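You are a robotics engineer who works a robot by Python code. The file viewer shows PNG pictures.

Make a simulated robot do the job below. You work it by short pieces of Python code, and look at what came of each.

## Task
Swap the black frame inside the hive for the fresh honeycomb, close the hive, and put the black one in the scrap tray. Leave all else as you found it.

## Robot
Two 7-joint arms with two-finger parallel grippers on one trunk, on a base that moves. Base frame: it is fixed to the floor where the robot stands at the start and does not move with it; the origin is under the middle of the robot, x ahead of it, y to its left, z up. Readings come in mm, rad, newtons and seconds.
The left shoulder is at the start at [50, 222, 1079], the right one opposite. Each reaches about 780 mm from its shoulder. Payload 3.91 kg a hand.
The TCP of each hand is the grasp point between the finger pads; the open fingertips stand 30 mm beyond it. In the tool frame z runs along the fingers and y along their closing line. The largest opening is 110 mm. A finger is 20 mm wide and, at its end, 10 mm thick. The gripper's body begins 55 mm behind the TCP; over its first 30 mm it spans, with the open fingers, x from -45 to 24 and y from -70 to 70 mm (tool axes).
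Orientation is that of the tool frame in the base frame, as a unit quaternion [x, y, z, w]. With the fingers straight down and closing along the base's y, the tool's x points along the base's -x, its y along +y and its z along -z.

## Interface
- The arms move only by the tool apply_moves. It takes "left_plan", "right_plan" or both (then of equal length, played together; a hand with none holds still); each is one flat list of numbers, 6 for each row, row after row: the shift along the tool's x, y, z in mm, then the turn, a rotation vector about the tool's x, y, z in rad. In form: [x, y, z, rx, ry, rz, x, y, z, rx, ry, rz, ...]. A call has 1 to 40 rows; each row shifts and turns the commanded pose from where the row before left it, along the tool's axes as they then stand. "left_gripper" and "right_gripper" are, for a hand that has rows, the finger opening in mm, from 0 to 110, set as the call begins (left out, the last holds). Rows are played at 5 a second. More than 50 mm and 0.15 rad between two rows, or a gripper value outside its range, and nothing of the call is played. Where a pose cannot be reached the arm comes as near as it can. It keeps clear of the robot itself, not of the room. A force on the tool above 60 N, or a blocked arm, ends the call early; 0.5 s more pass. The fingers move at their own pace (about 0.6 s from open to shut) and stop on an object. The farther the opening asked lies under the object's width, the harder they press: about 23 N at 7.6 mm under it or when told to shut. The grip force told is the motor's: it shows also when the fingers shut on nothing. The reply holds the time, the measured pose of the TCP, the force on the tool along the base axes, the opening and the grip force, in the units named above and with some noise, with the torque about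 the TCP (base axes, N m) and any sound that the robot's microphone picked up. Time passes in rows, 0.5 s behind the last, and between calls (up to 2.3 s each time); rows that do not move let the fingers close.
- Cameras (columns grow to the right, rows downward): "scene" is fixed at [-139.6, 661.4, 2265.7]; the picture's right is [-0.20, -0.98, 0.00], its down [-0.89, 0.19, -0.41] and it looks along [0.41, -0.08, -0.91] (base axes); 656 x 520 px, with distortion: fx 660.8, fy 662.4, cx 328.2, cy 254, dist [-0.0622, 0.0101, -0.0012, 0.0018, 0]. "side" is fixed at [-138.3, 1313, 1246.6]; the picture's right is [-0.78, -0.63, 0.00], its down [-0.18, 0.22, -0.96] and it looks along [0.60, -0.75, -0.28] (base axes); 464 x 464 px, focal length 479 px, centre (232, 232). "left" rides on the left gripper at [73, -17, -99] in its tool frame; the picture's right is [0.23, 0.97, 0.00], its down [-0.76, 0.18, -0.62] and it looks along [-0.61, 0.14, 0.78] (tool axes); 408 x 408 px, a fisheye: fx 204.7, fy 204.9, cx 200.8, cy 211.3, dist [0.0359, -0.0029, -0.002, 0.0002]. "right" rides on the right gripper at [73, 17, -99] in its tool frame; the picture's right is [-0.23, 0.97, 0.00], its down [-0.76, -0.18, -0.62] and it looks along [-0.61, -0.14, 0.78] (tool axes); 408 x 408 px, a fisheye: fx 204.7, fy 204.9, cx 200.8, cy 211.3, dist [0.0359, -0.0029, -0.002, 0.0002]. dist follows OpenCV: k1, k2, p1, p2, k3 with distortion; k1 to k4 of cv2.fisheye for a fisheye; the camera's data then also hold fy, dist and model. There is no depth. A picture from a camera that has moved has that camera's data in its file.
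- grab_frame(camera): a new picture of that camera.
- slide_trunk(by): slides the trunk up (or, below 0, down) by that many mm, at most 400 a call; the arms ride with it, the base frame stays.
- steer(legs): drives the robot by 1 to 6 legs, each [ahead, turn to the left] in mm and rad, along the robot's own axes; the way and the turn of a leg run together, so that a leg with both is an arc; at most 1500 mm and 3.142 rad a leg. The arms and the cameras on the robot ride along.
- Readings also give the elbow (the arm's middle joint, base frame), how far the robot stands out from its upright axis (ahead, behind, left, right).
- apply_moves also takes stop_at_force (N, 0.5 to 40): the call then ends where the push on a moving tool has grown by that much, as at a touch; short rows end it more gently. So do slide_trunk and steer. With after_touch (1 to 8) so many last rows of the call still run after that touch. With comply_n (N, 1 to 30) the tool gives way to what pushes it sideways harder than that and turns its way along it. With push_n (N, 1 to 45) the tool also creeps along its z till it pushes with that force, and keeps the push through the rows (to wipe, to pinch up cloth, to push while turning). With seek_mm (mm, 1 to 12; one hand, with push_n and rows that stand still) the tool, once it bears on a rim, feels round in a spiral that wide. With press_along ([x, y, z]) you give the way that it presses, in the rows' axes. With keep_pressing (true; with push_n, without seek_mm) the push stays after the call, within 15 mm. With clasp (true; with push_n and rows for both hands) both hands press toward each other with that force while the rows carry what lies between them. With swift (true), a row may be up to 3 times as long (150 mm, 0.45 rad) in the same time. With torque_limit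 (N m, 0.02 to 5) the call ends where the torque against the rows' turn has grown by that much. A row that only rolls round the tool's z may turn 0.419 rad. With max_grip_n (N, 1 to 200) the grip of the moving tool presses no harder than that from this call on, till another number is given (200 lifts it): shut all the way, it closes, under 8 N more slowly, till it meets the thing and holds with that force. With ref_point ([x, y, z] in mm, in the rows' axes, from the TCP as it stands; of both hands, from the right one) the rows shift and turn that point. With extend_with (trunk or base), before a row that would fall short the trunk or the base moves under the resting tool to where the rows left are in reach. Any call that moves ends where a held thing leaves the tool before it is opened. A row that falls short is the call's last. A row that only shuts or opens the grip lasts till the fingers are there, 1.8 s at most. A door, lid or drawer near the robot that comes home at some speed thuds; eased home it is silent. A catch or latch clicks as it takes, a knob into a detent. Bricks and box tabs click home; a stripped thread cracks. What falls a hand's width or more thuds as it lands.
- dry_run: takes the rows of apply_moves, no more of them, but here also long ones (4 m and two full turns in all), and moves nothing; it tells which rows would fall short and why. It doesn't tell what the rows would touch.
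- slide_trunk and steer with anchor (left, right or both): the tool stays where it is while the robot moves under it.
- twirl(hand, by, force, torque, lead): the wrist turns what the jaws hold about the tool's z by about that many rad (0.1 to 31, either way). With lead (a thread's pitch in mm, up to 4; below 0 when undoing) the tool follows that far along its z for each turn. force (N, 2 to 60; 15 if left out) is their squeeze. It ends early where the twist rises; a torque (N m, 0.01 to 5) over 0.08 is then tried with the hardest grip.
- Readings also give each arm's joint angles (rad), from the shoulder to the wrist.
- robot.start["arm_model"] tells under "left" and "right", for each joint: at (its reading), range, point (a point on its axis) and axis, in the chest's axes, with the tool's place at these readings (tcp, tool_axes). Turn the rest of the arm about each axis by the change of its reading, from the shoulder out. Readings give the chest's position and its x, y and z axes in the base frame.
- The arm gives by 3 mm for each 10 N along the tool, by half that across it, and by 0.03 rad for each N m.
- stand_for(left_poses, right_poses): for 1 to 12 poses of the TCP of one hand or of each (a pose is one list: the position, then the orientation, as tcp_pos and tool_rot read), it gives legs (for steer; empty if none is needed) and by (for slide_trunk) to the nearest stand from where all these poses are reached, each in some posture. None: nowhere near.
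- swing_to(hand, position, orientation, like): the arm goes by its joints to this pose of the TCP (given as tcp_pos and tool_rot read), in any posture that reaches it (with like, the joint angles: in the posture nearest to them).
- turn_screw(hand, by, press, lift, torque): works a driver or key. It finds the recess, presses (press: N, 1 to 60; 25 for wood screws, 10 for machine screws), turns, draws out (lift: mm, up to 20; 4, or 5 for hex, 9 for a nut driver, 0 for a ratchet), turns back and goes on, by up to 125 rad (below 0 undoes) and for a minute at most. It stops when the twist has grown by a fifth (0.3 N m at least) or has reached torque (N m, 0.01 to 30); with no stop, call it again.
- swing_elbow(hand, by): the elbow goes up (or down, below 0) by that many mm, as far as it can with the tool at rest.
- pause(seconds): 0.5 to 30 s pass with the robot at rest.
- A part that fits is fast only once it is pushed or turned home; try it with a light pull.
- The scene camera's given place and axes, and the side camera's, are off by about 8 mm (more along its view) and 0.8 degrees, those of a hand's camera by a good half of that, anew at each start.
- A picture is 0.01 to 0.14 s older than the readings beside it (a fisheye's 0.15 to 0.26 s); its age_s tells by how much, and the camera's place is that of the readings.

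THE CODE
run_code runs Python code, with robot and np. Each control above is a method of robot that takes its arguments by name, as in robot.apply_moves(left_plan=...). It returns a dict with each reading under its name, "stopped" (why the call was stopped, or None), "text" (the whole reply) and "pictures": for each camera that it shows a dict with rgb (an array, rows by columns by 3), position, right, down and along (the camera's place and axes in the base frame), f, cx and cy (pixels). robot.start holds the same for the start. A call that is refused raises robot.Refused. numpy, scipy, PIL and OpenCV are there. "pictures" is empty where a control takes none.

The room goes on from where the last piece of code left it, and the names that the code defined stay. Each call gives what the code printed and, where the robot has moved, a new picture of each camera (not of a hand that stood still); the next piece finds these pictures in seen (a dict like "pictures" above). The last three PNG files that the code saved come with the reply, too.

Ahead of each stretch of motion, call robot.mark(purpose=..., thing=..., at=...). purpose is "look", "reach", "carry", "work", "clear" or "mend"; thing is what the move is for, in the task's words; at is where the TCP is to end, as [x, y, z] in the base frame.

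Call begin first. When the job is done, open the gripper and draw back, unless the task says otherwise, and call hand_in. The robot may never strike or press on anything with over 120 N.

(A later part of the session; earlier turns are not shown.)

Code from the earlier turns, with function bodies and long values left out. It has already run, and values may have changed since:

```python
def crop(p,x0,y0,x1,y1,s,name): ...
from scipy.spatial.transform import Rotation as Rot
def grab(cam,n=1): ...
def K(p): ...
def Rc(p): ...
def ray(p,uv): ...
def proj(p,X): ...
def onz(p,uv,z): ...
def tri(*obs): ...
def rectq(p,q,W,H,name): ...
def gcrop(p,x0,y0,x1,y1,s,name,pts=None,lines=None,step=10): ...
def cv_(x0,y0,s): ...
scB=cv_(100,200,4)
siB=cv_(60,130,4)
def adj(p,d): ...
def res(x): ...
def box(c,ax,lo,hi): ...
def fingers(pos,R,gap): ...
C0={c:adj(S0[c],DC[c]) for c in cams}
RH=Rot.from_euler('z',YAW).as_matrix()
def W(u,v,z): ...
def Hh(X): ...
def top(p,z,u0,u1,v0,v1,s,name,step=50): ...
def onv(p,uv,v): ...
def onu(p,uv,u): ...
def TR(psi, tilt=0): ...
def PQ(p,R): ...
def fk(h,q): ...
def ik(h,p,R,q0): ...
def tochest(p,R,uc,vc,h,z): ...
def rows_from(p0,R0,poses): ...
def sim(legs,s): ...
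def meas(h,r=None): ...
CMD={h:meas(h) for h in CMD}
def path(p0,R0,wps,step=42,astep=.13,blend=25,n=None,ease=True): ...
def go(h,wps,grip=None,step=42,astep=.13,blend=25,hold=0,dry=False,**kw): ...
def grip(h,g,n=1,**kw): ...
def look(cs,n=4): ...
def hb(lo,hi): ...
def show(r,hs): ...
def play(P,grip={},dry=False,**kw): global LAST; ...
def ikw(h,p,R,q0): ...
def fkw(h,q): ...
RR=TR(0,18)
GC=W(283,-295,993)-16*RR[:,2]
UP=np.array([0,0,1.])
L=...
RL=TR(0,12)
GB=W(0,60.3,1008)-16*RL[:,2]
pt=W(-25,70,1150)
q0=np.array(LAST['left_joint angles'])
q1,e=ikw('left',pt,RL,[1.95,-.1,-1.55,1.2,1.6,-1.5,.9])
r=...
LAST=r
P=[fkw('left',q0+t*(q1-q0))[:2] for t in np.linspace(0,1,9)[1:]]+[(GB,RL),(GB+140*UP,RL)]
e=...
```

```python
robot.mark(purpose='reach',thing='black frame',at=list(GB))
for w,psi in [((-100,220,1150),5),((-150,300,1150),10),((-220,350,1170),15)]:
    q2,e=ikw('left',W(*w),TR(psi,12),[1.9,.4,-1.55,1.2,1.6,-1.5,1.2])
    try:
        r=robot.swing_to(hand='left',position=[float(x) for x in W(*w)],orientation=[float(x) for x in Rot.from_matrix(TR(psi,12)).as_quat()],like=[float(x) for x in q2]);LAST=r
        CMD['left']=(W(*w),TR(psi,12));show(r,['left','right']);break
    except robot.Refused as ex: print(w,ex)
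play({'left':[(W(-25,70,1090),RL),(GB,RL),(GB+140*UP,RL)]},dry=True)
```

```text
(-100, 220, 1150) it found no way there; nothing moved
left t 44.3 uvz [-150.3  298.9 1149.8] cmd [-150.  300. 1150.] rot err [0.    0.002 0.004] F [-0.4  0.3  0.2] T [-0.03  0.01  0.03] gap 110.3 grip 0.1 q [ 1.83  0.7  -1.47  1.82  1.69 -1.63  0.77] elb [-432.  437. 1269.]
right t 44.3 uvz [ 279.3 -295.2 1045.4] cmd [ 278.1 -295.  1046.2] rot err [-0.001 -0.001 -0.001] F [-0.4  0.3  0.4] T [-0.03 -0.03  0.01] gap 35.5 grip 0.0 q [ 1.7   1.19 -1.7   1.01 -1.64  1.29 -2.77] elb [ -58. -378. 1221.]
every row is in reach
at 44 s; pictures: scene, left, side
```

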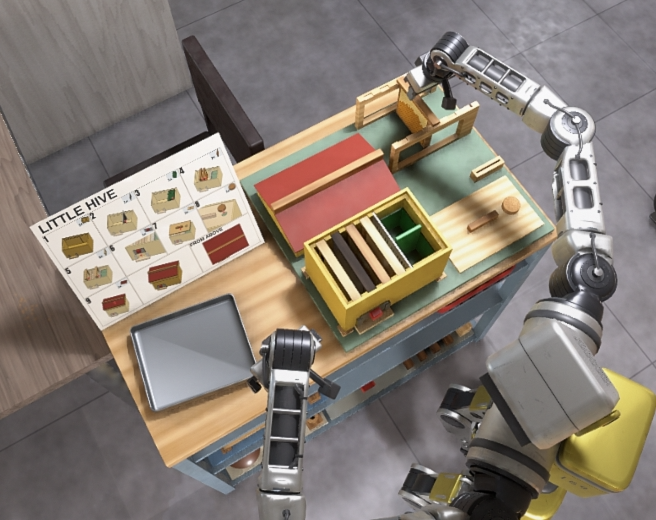

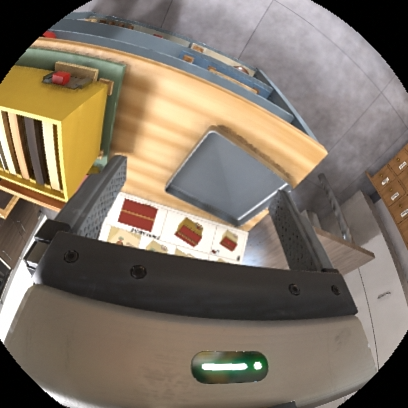

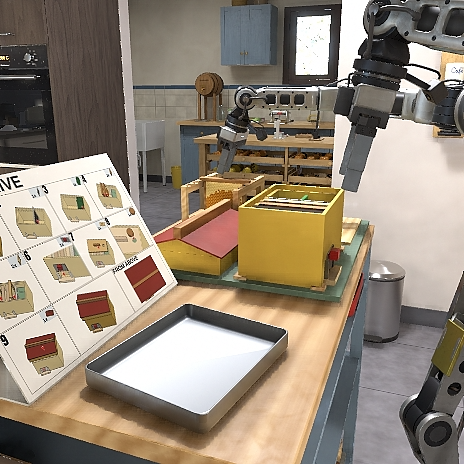

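```python
S13a,C13a=look(['left']);M13a=meas('left')
r=go('left',[(GB+65*UP,RL),(GB+33*UP,RL)],grip=26,step=38,hold=1)
S13,C13=look(['scene','side','left']);M13=meas('left')
L=hb([-85,-130,1025],[85,130,1025])+fingers(*M13,26)
for v in (-11.7,24.3,60.3,96.3): L+=hb([-77,v-10,1012],[77,v+10,1012])
gcrop(C13['left'],20,0,388,280,4,'a.png',lines=L,step=20)
gcrop(C13['left'],20,0,388,280,4,'b.png',step=20)
gcrop(C13['side'],230,140,350,230,11,'c.png',lines=L)
```

```text
left t 46.7 uvz [  -2.8   61.1 1056.6] cmd [  -3.3   60.3 1056.7] rot err [ 0.002 -0.002  0.002] F [0.7 0.4 0. ] T [0.   0.   0.01] gap 25.8 grip 0.1 q [ 1.68 -0.17 -1.58  1.2   1.52 -1.44  0.83] elb [-255.  257. 1238.]
at 47 s; pictures: scene, left, side, a.png, b.png, c.png
```

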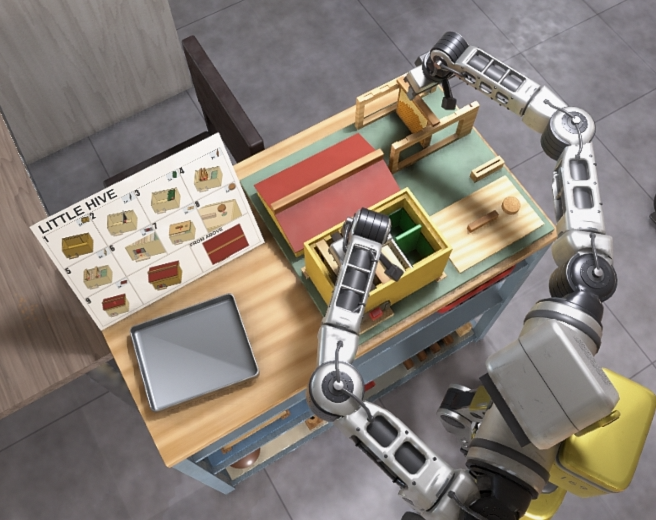

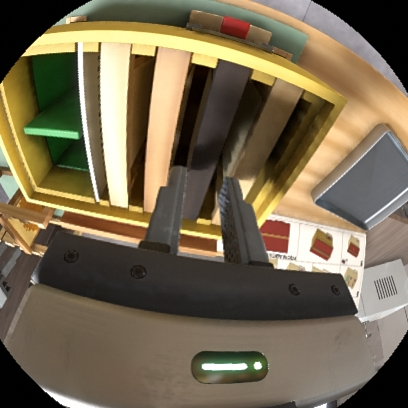

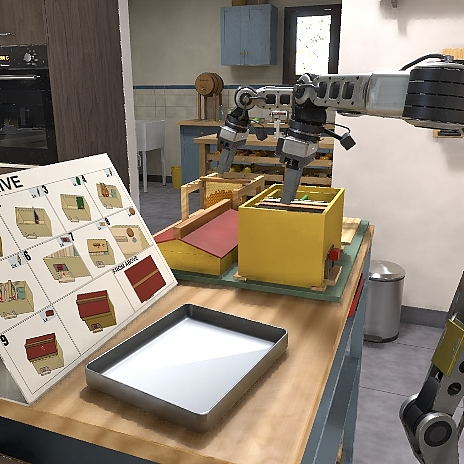

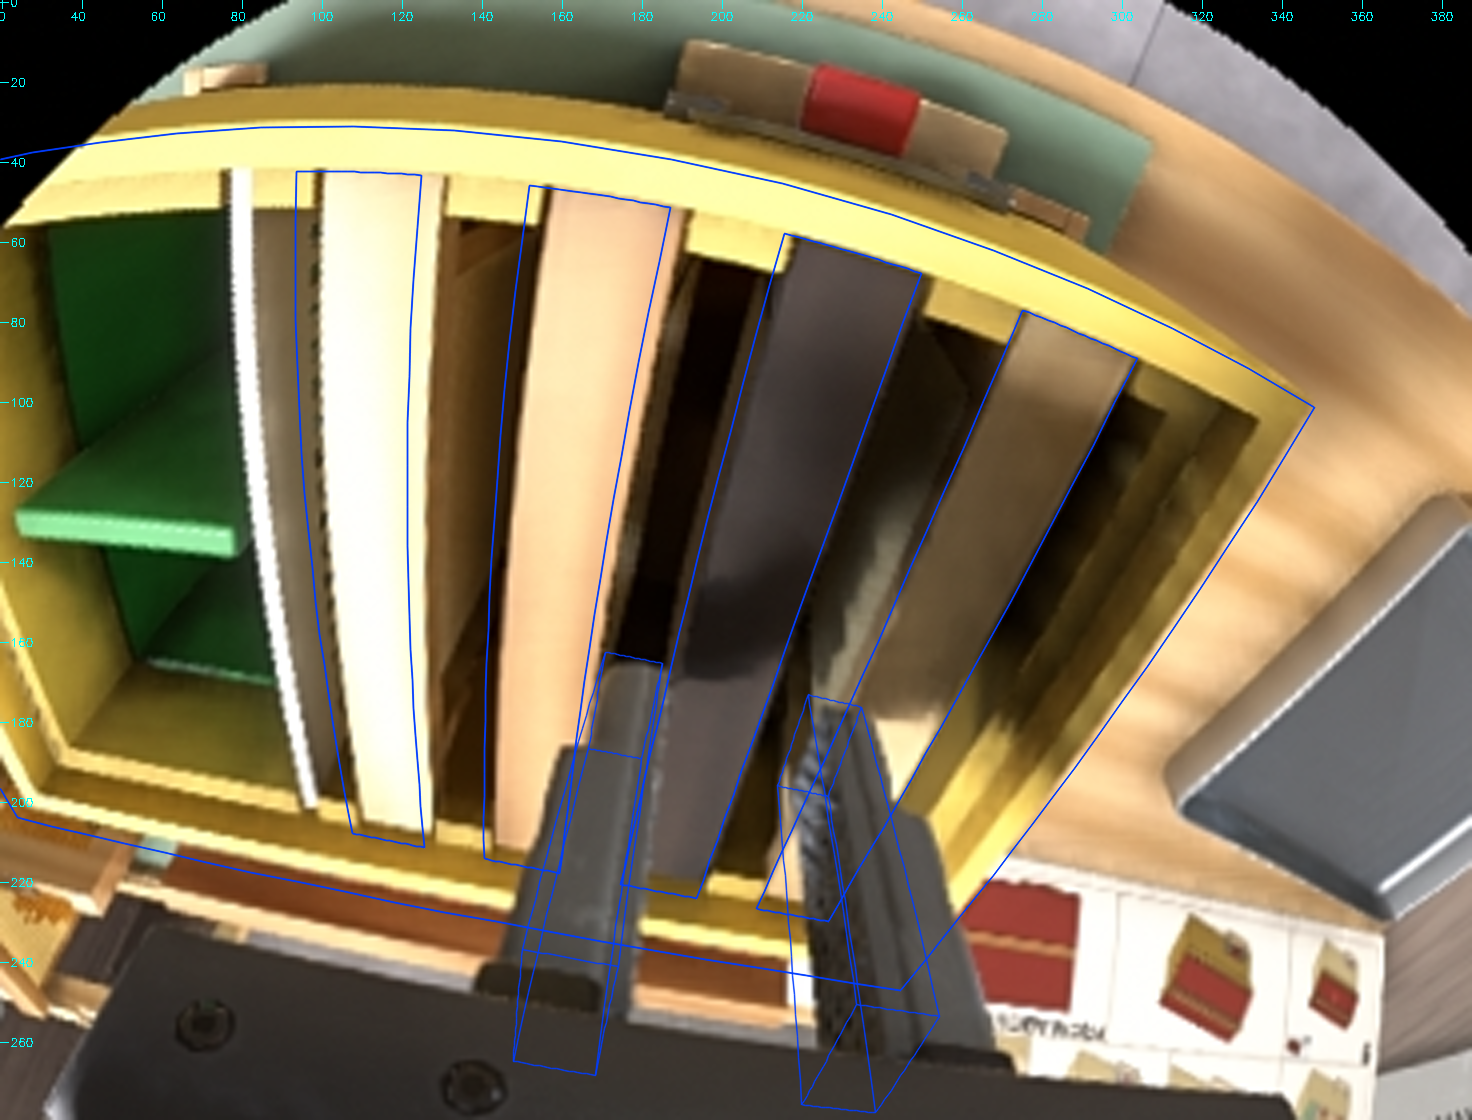

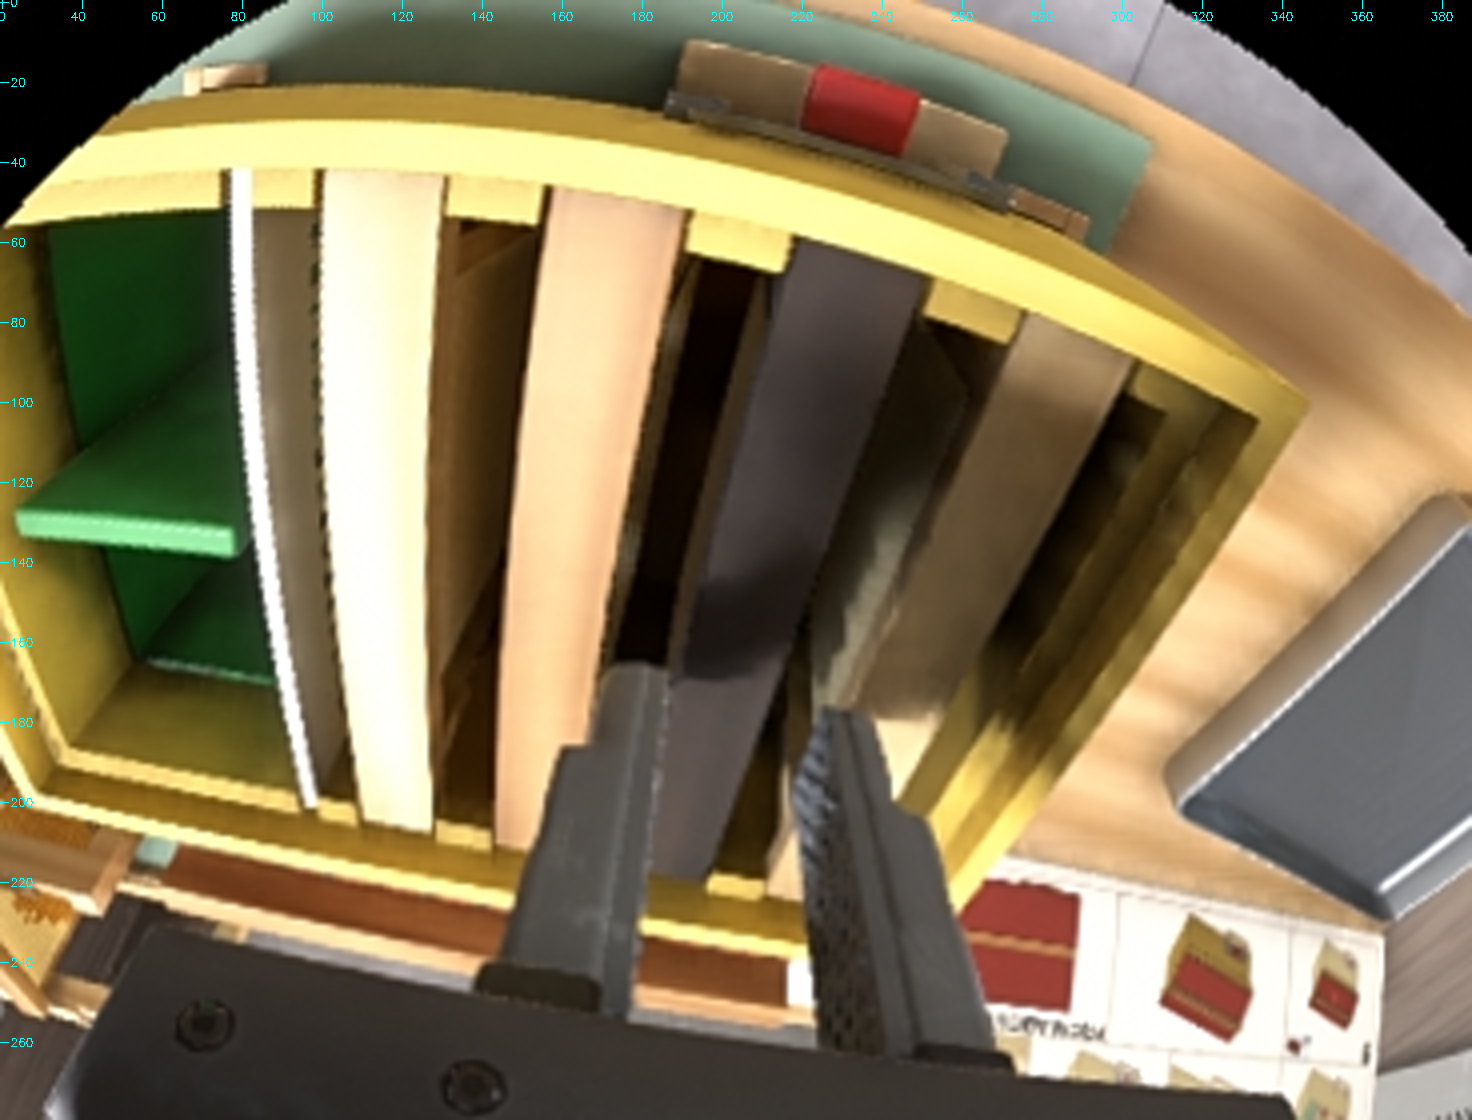

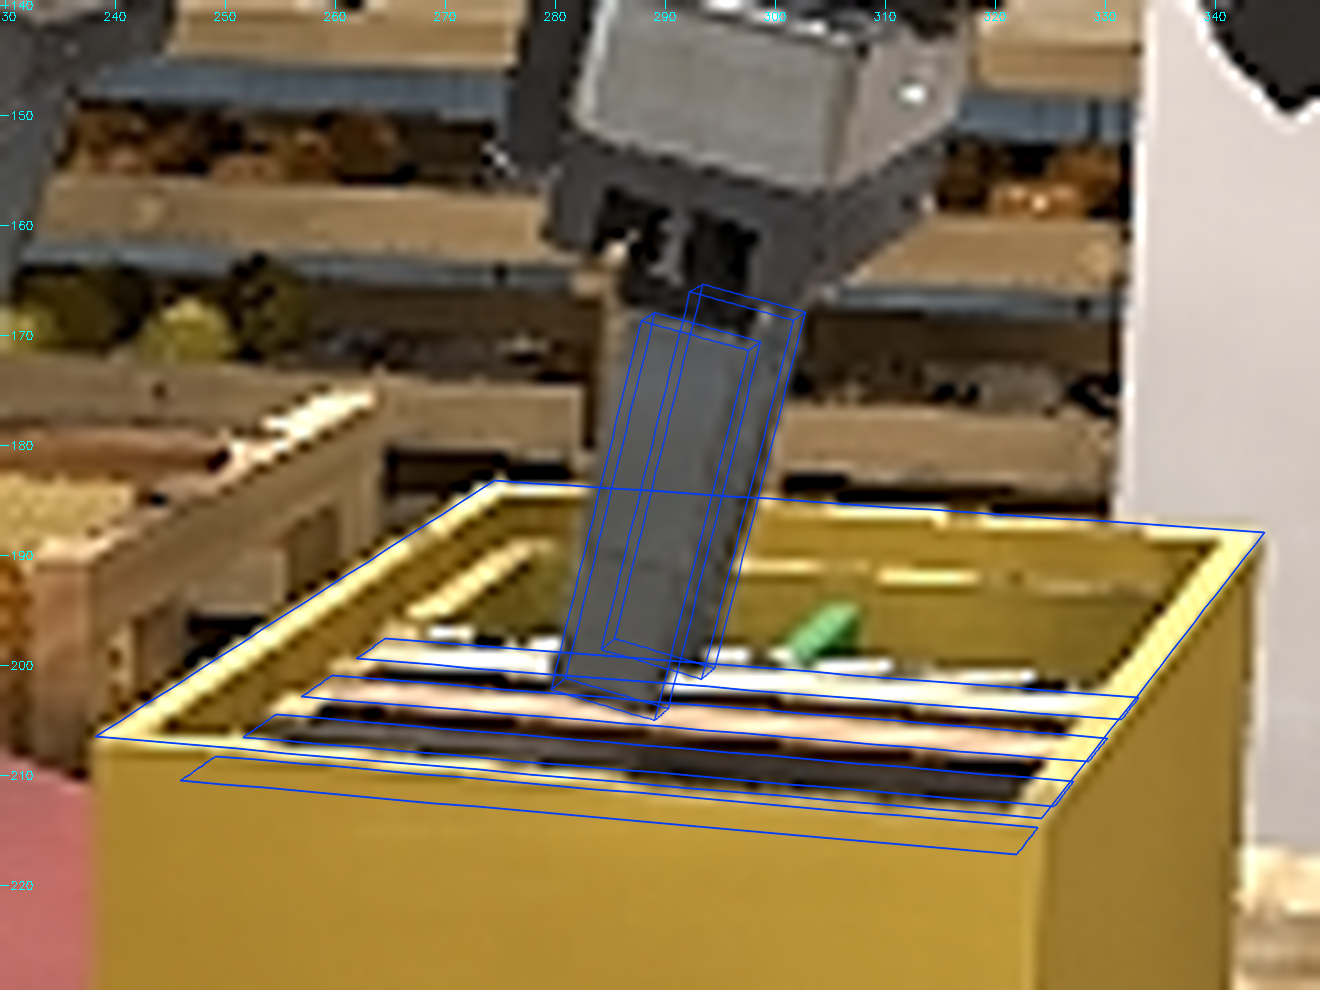

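```python
GB=W(0,60.2,1004.5)-16*RL[:,2]
r=go('left',[(GB,RL)],step=8,stop_at_force=5)
S14,C14=look(['left']);M14=meas('left')
L=hb([-85,-130,1025],[85,130,1025])+fingers(*M14,26)
for v in (-11.7,24.3,60.3,96.3): L+=hb([-77,v-10,1009],[77,v+10,1009])
gcrop(C14['left'],20,0,388,280,4,'a.png',lines=L,step=20)
```

```text
left t 48.6 uvz [  -2.9   60.  1021.4] cmd [  -3.3   60.2 1020.2] rot err [ 0.002 -0.002  0.004] F [ 0.5 -0.7 -0.3] T [-0.05 -0.03  0.01] gap 25.8 grip 0.0 q [ 1.63 -0.17 -1.65  1.21  1.5  -1.37  0.85] elb [-252.  258. 1222.]
at 49 s; pictures: scene, left, side, a.png
```

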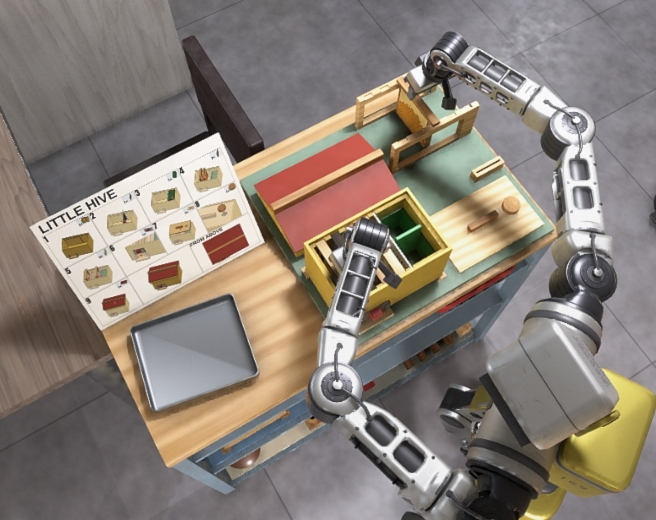

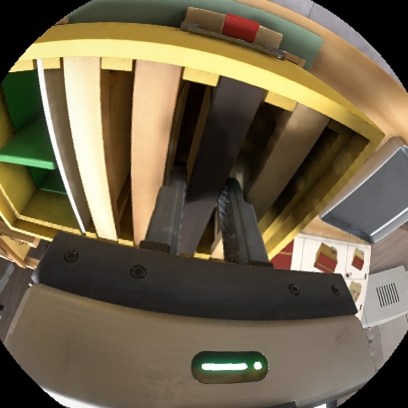

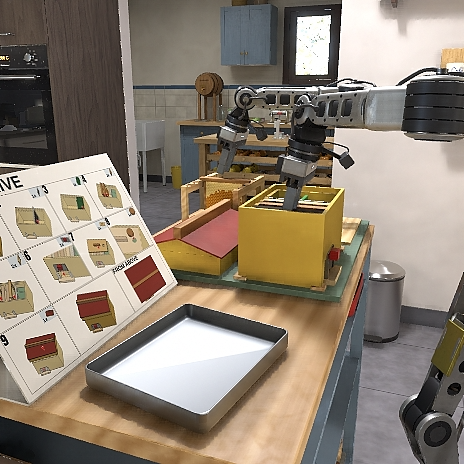

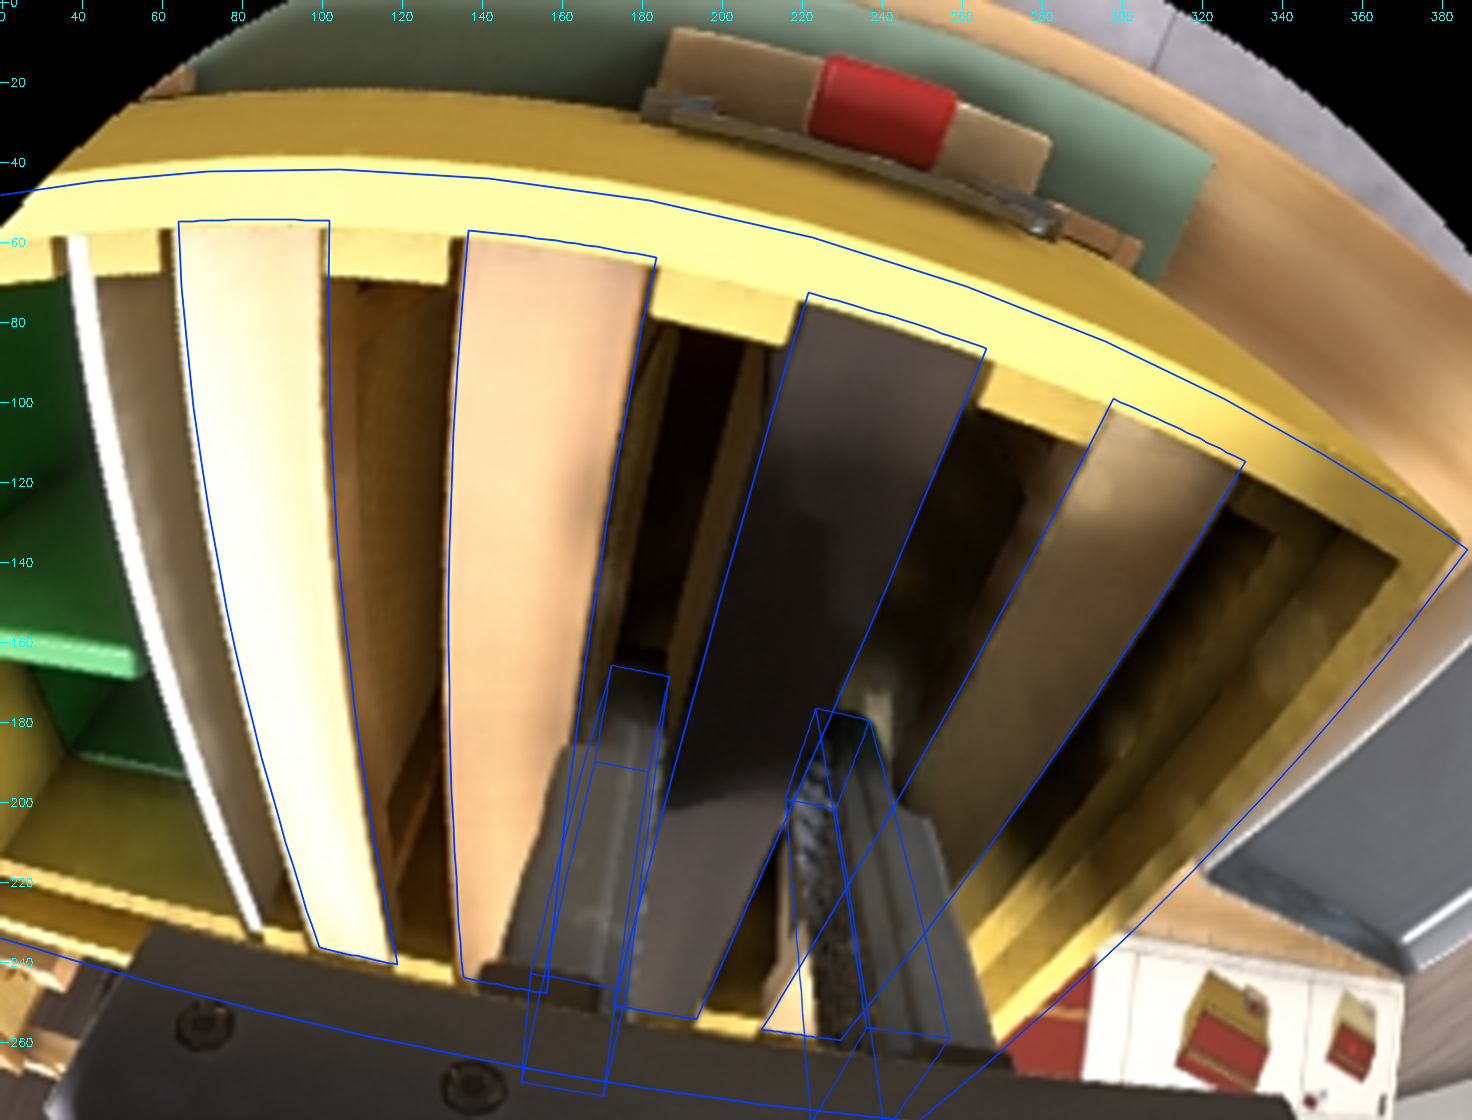

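```python
r=grip('left',0)
BLACK_HOME_M=meas('left');S15,C15=look(['left'])
robot.mark(purpose='carry',thing='black frame',at=list(W(-90,370,1150)))
if 17<r['left_finger_gap']<23:
    P=path(*CMD['left'],[(GB+16*UP,RL)],step=6,ease=False)
    P+=path(*P[-1],[(GB+155*UP,RL)],step=18)
    r=play({'left':P})
S16,C16=look(['left','side','scene']);M16=meas('left')
gcrop(C16['side'],220,90,360,230,8,'a.png')
gcrop(C16['left'],60,0,360,280,4,'b.png',step=20)
```

```text
left t 49.2 uvz [  -3.7   59.6 1020.5] cmd [  -3.3   60.2 1020.2] rot err [ 0.002 -0.002  0.004] F [-0.3 -1.4  0.6] T [-0.05 -0.05 -0.02] gap 19.6 grip 22.6 q [ 1.63 -0.16 -1.65  1.21  1.49 -1.37  0.85] elb [-253.  258. 1227.]
  meanF [-0.27 -0.53 -0.02]
left t 52.0 uvz [  -5.2   59.7 1175.4] cmd [  -3.3   60.2 1175.2] rot err [ 0.002 -0.002  0.004] F [-0.2 -0.2 -1.1] T [ 0.01 -0.03 -0.05] gap 19.7 grip 23.0 q [ 1.88 -0.21 -1.43  1.05  1.65 -1.63  0.74] elb [-263.  240. 1298.]
at 52 s; pictures: scene, left, side, a.png, b.png
```

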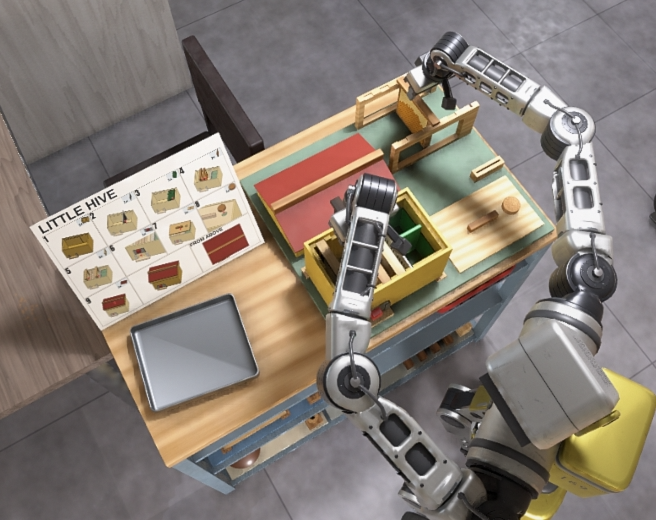

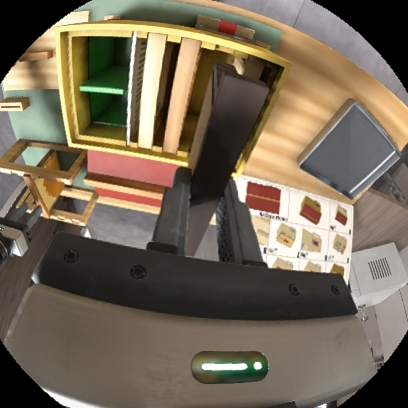

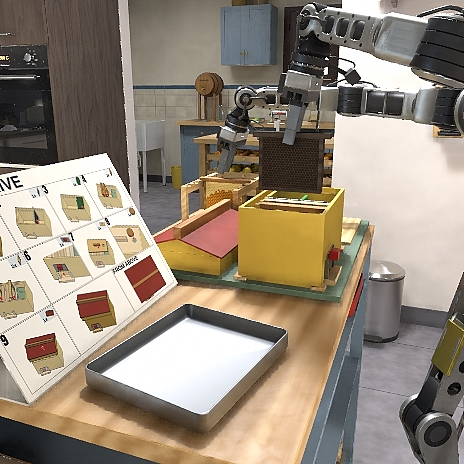

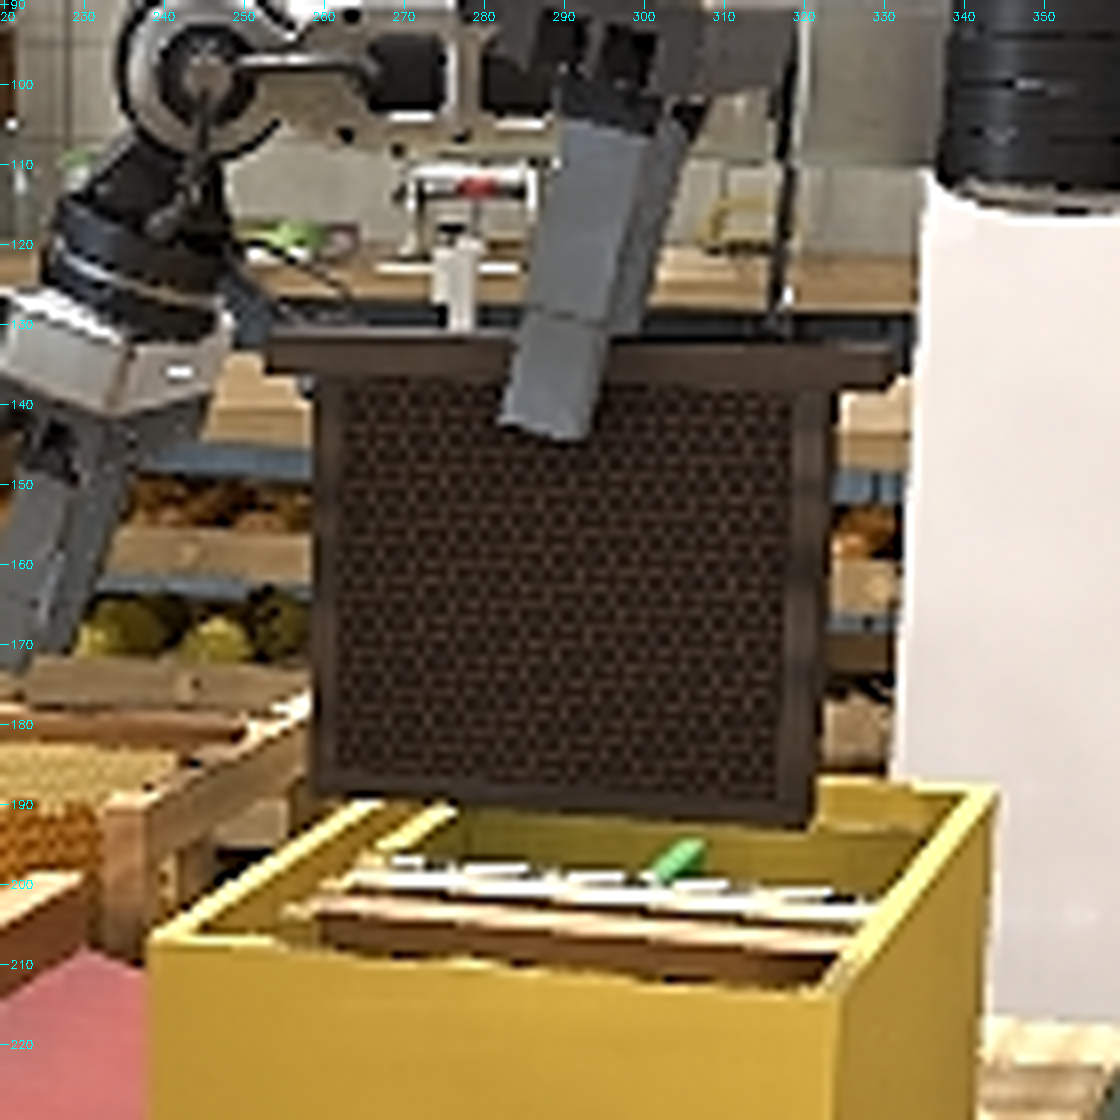

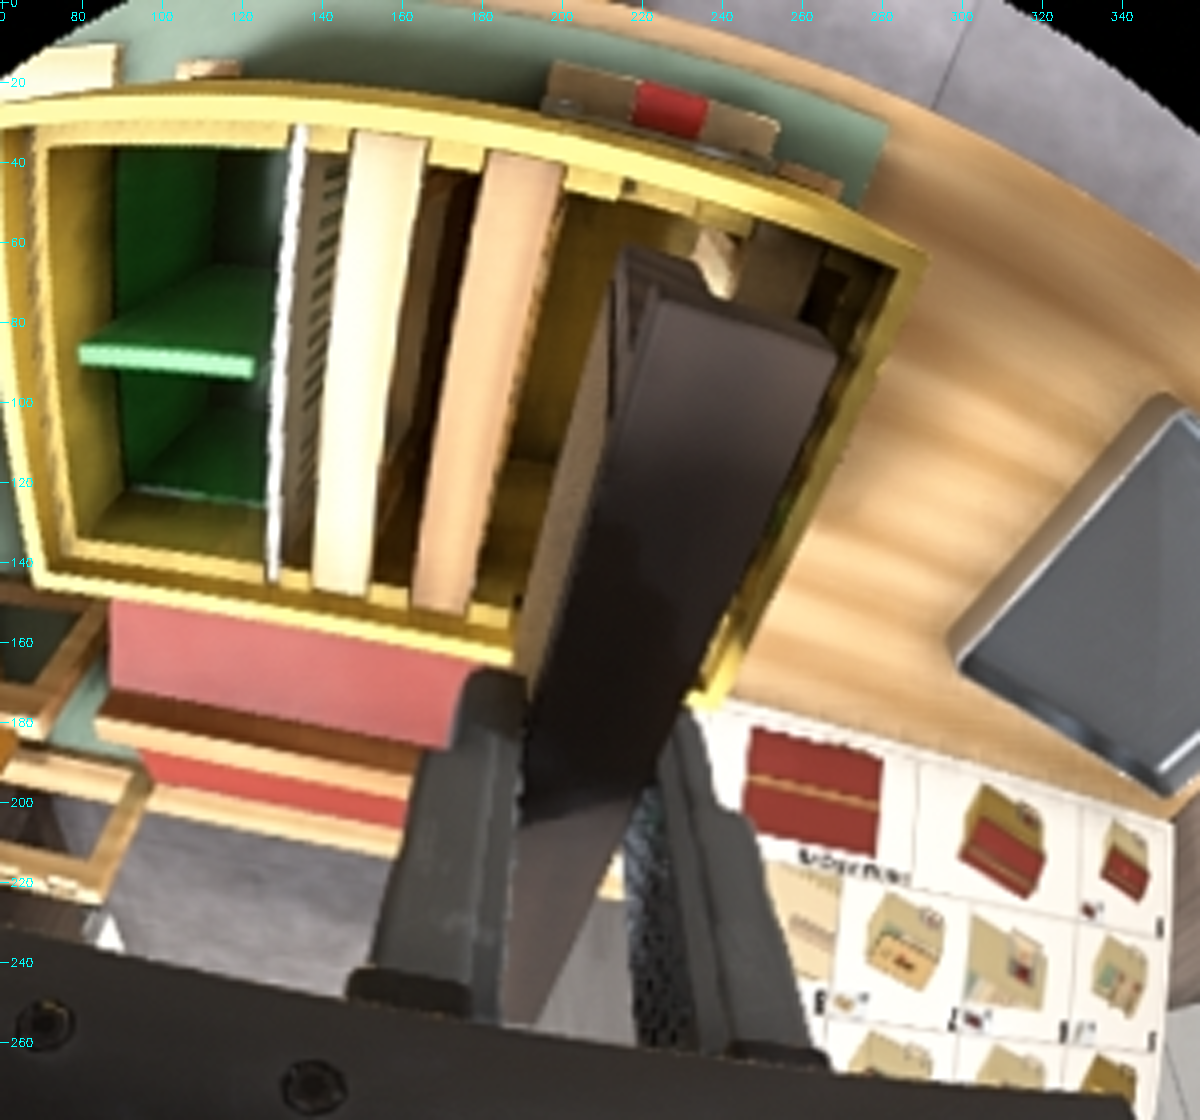

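```python
a=cv_(220,90,8)
for q in [(265,336),(886,348),(266,372),(884,390),(311,794),(804,828),(316,376),(828,390)]: print(onv(C16['side'],a(*q),69.7).round(1))
for q1,q2 in [((510,696),(526,377)),((908,800),(634,697)),((580,1137),(210,841)),((103,947),(124,513))]:
    X,e=tri((C0['side'],siB(*q1)),(C0['scene'],scB(*q2)));print('rim',Hh(X).round(1),e)
top(C0['scene'],888,-110,200,270,600,3.5,'a.png',20)
def LR(psi,lean,yaw=-9):
    # frame turned by psi, then leaned so that its lower edge points ahead
    return RH@Rot.from_euler('z',yaw,degrees=True).as_matrix()@Rot.from_euler('y',-lean,degrees=True).as_matrix()@Rot.from_euler('z',psi,degrees=True).as_matrix()@RH.T@RL
for psi in (90,-90):
    wp=[(W(-205,430,1175),LR(psi,5)),(W(-60,445,1060),LR(psi,50)),(W(-15,447,930),LR(psi,63))]
    q=np.array(LAST['left_joint angles'])
    for p,R in wp:
        q,e=ikw('left',p,R,q);print(psi,q.round(2),round(e,1),Hh(fkw('left',q)[2][[3,5]]).round().tolist())
    play({'left':wp},dry=True)
```

```text
[  76.5   69.7 1166. ]
[ -78.    69.7 1167.4]
[  76.1   69.7 1157.1]
[ -78.1   69.7 1157.6]
[  62.8   69.7 1050.5]
[ -64.5   69.7 1050.9]
[  63.    69.7 1156.5]
[ -64.8   69.7 1157.2]
rim [117.1 304.1 886.4] [array([-0.2, -0.1]), array([0.1, 0.1])]
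rim [-73.  338.8 888. ] [array([0.7, 0.3]), array([-0.4, -0.5])]
rim [-30.9 567.2 887.4] [array([-2.1, -0.8]), array([0.7, 1. ])]
rim [159.6 532.8 886.7] [array([-0.4, -0.1]), array([0.2, 0.2])]
90 [ 2.19  0.9  -1.89  1.72  1.75 -1.62  1.64] 0.0 [[-509.0, 443.0, 1319.0], [-227.0, 394.0, 1360.0]]
90 [ 1.68  0.93 -1.81  1.68  1.19 -0.59  1.95] 0.0 [[-490.0, 461.0, 1224.0], [-207.0, 428.0, 1179.0]]
90 [ 1.05  0.75 -1.4   1.35  0.66 -0.24  2.09] 0.0 [[-462.0, 433.0, 1096.0], [-185.0, 434.0, 1014.0]]
every row is in reach
-90 [ 2.18  0.87 -1.98  1.43  2.16 -1.64 -1.75] 0.0 [[-499.0, 442.0, 1319.0], [-215.0, 472.0, 1360.0]]
-90 [ 1.62  0.89 -1.74  1.35  2.25 -0.73 -2.24] 0.0 [[-477.0, 459.0, 1214.0], [-194.0, 506.0, 1180.0]]
-90 [ 0.87  0.57 -0.81  0.96  1.92 -0.8  -2.68] 0.0 [[-436.0, 400.0, 1051.0], [-172.0, 512.0, 1014.0]]
every row is in reach
at 52 s; pictures: scene, side, a.png
```

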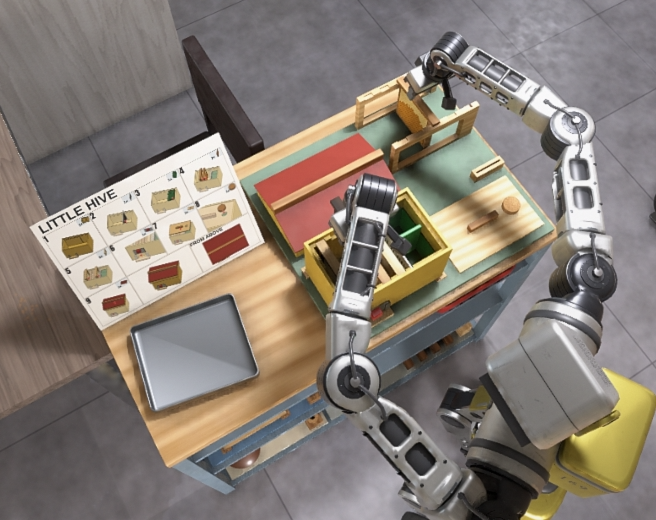

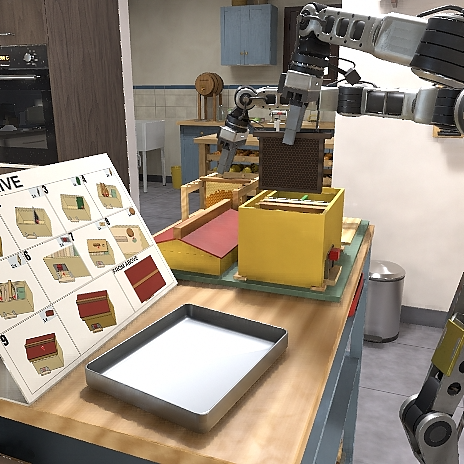

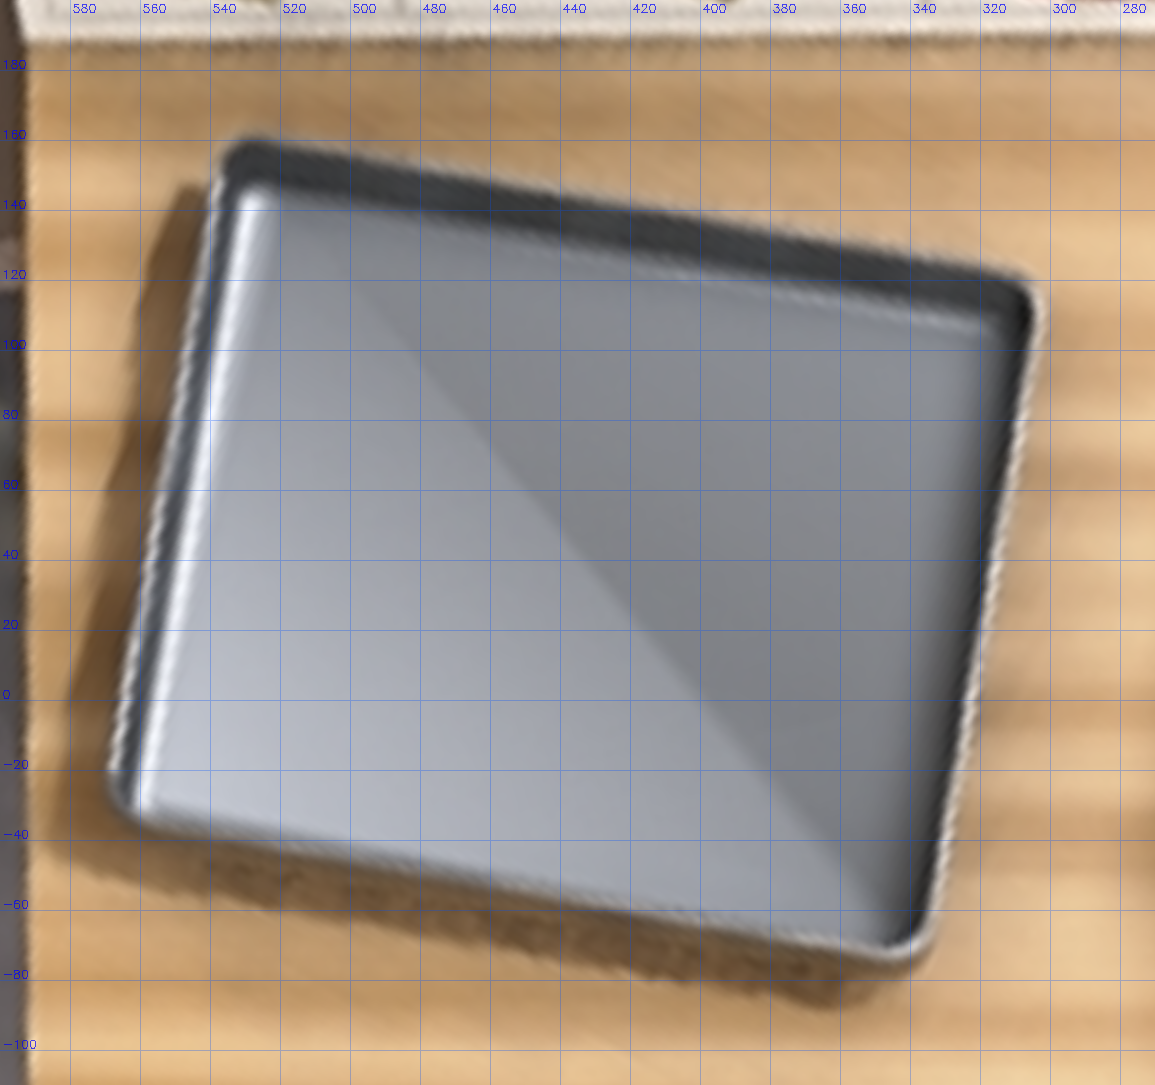

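```python
robot.mark(purpose='carry',thing='black frame',at=list(W(-205,430,1175)))
PL=path(*CMD['left'],[(W(-40,200,1178),TR(25,12)),(W(-205,430,1175),LR(90,5,-10.2))],step=36,blend=60)
PR=path(*CMD['right'],[(GC,RR)],n=len(PL))
if play({'left':PL,'right':PR},dry=True):
    r=play({'left':PL,'right':PR})
    robot.mark(purpose='reach',thing='fresh honeycomb',at=list(GC))
    S17a,C17a=look(['right']);M17a=meas('right')
    if not r['stopped']: r=grip('right',0)
S17,C17=look(['right','side','scene']);M17=meas('right')
L=hb([198.5,-416,990],[213.6,-175,990])+hb([352,-416,990],[368,-175,990])+hb([206,-305,997],[360,-285,997])+fingers(*M17,20)
gcrop(C17['right'],20,0,388,280,4,'a.png',lines=L,step=20)
top(C17['scene'],1011.5,-110,110,-150,150,4,'b.png',20)
```

```text
every row is in reach
left t 55.1 uvz [-205.4  429.3 1176.4] cmd [-205.  430. 1175.] rot err [-0.004  0.    -0.003] F [-0.3  0.5 -1.7] T [-0.    0.02  0.  ] gap 19.7 grip 23.0 q [ 1.92  0.93 -1.53  1.72  1.61 -1.79  1.63] elb [-501.  456. 1272.]
right t 55.1 uvz [ 278.6 -294.7 1007.4] cmd [ 278.1 -295.  1008.2] rot err [-0.001 -0.001 -0.001] F [ 0.8  0.5 -0.7] T [-0.04  0.01  0.02] gap 35.5 grip 0.1 q [ 1.61  1.19 -1.71  1.01 -1.62  1.2  -2.75] elb [ -57. -377. 1206.]
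right t 55.9 uvz [ 278.7 -294.4 1007.7] cmd [ 278.1 -295.  1008.2] rot err [-0.001 -0.001  0.001] F [-0.2 -0.3  0.1] T [ 0.   -0.05  0.03] gap 19.6 grip 23.3 q [ 1.61  1.19 -1.71  1.01 -1.62  1.2  -2.76] elb [ -57. -377. 1206.]
  meanF [0.52 0.05 0.54]
at 56 s; pictures: scene, right, left, side, a.png, b.png
```

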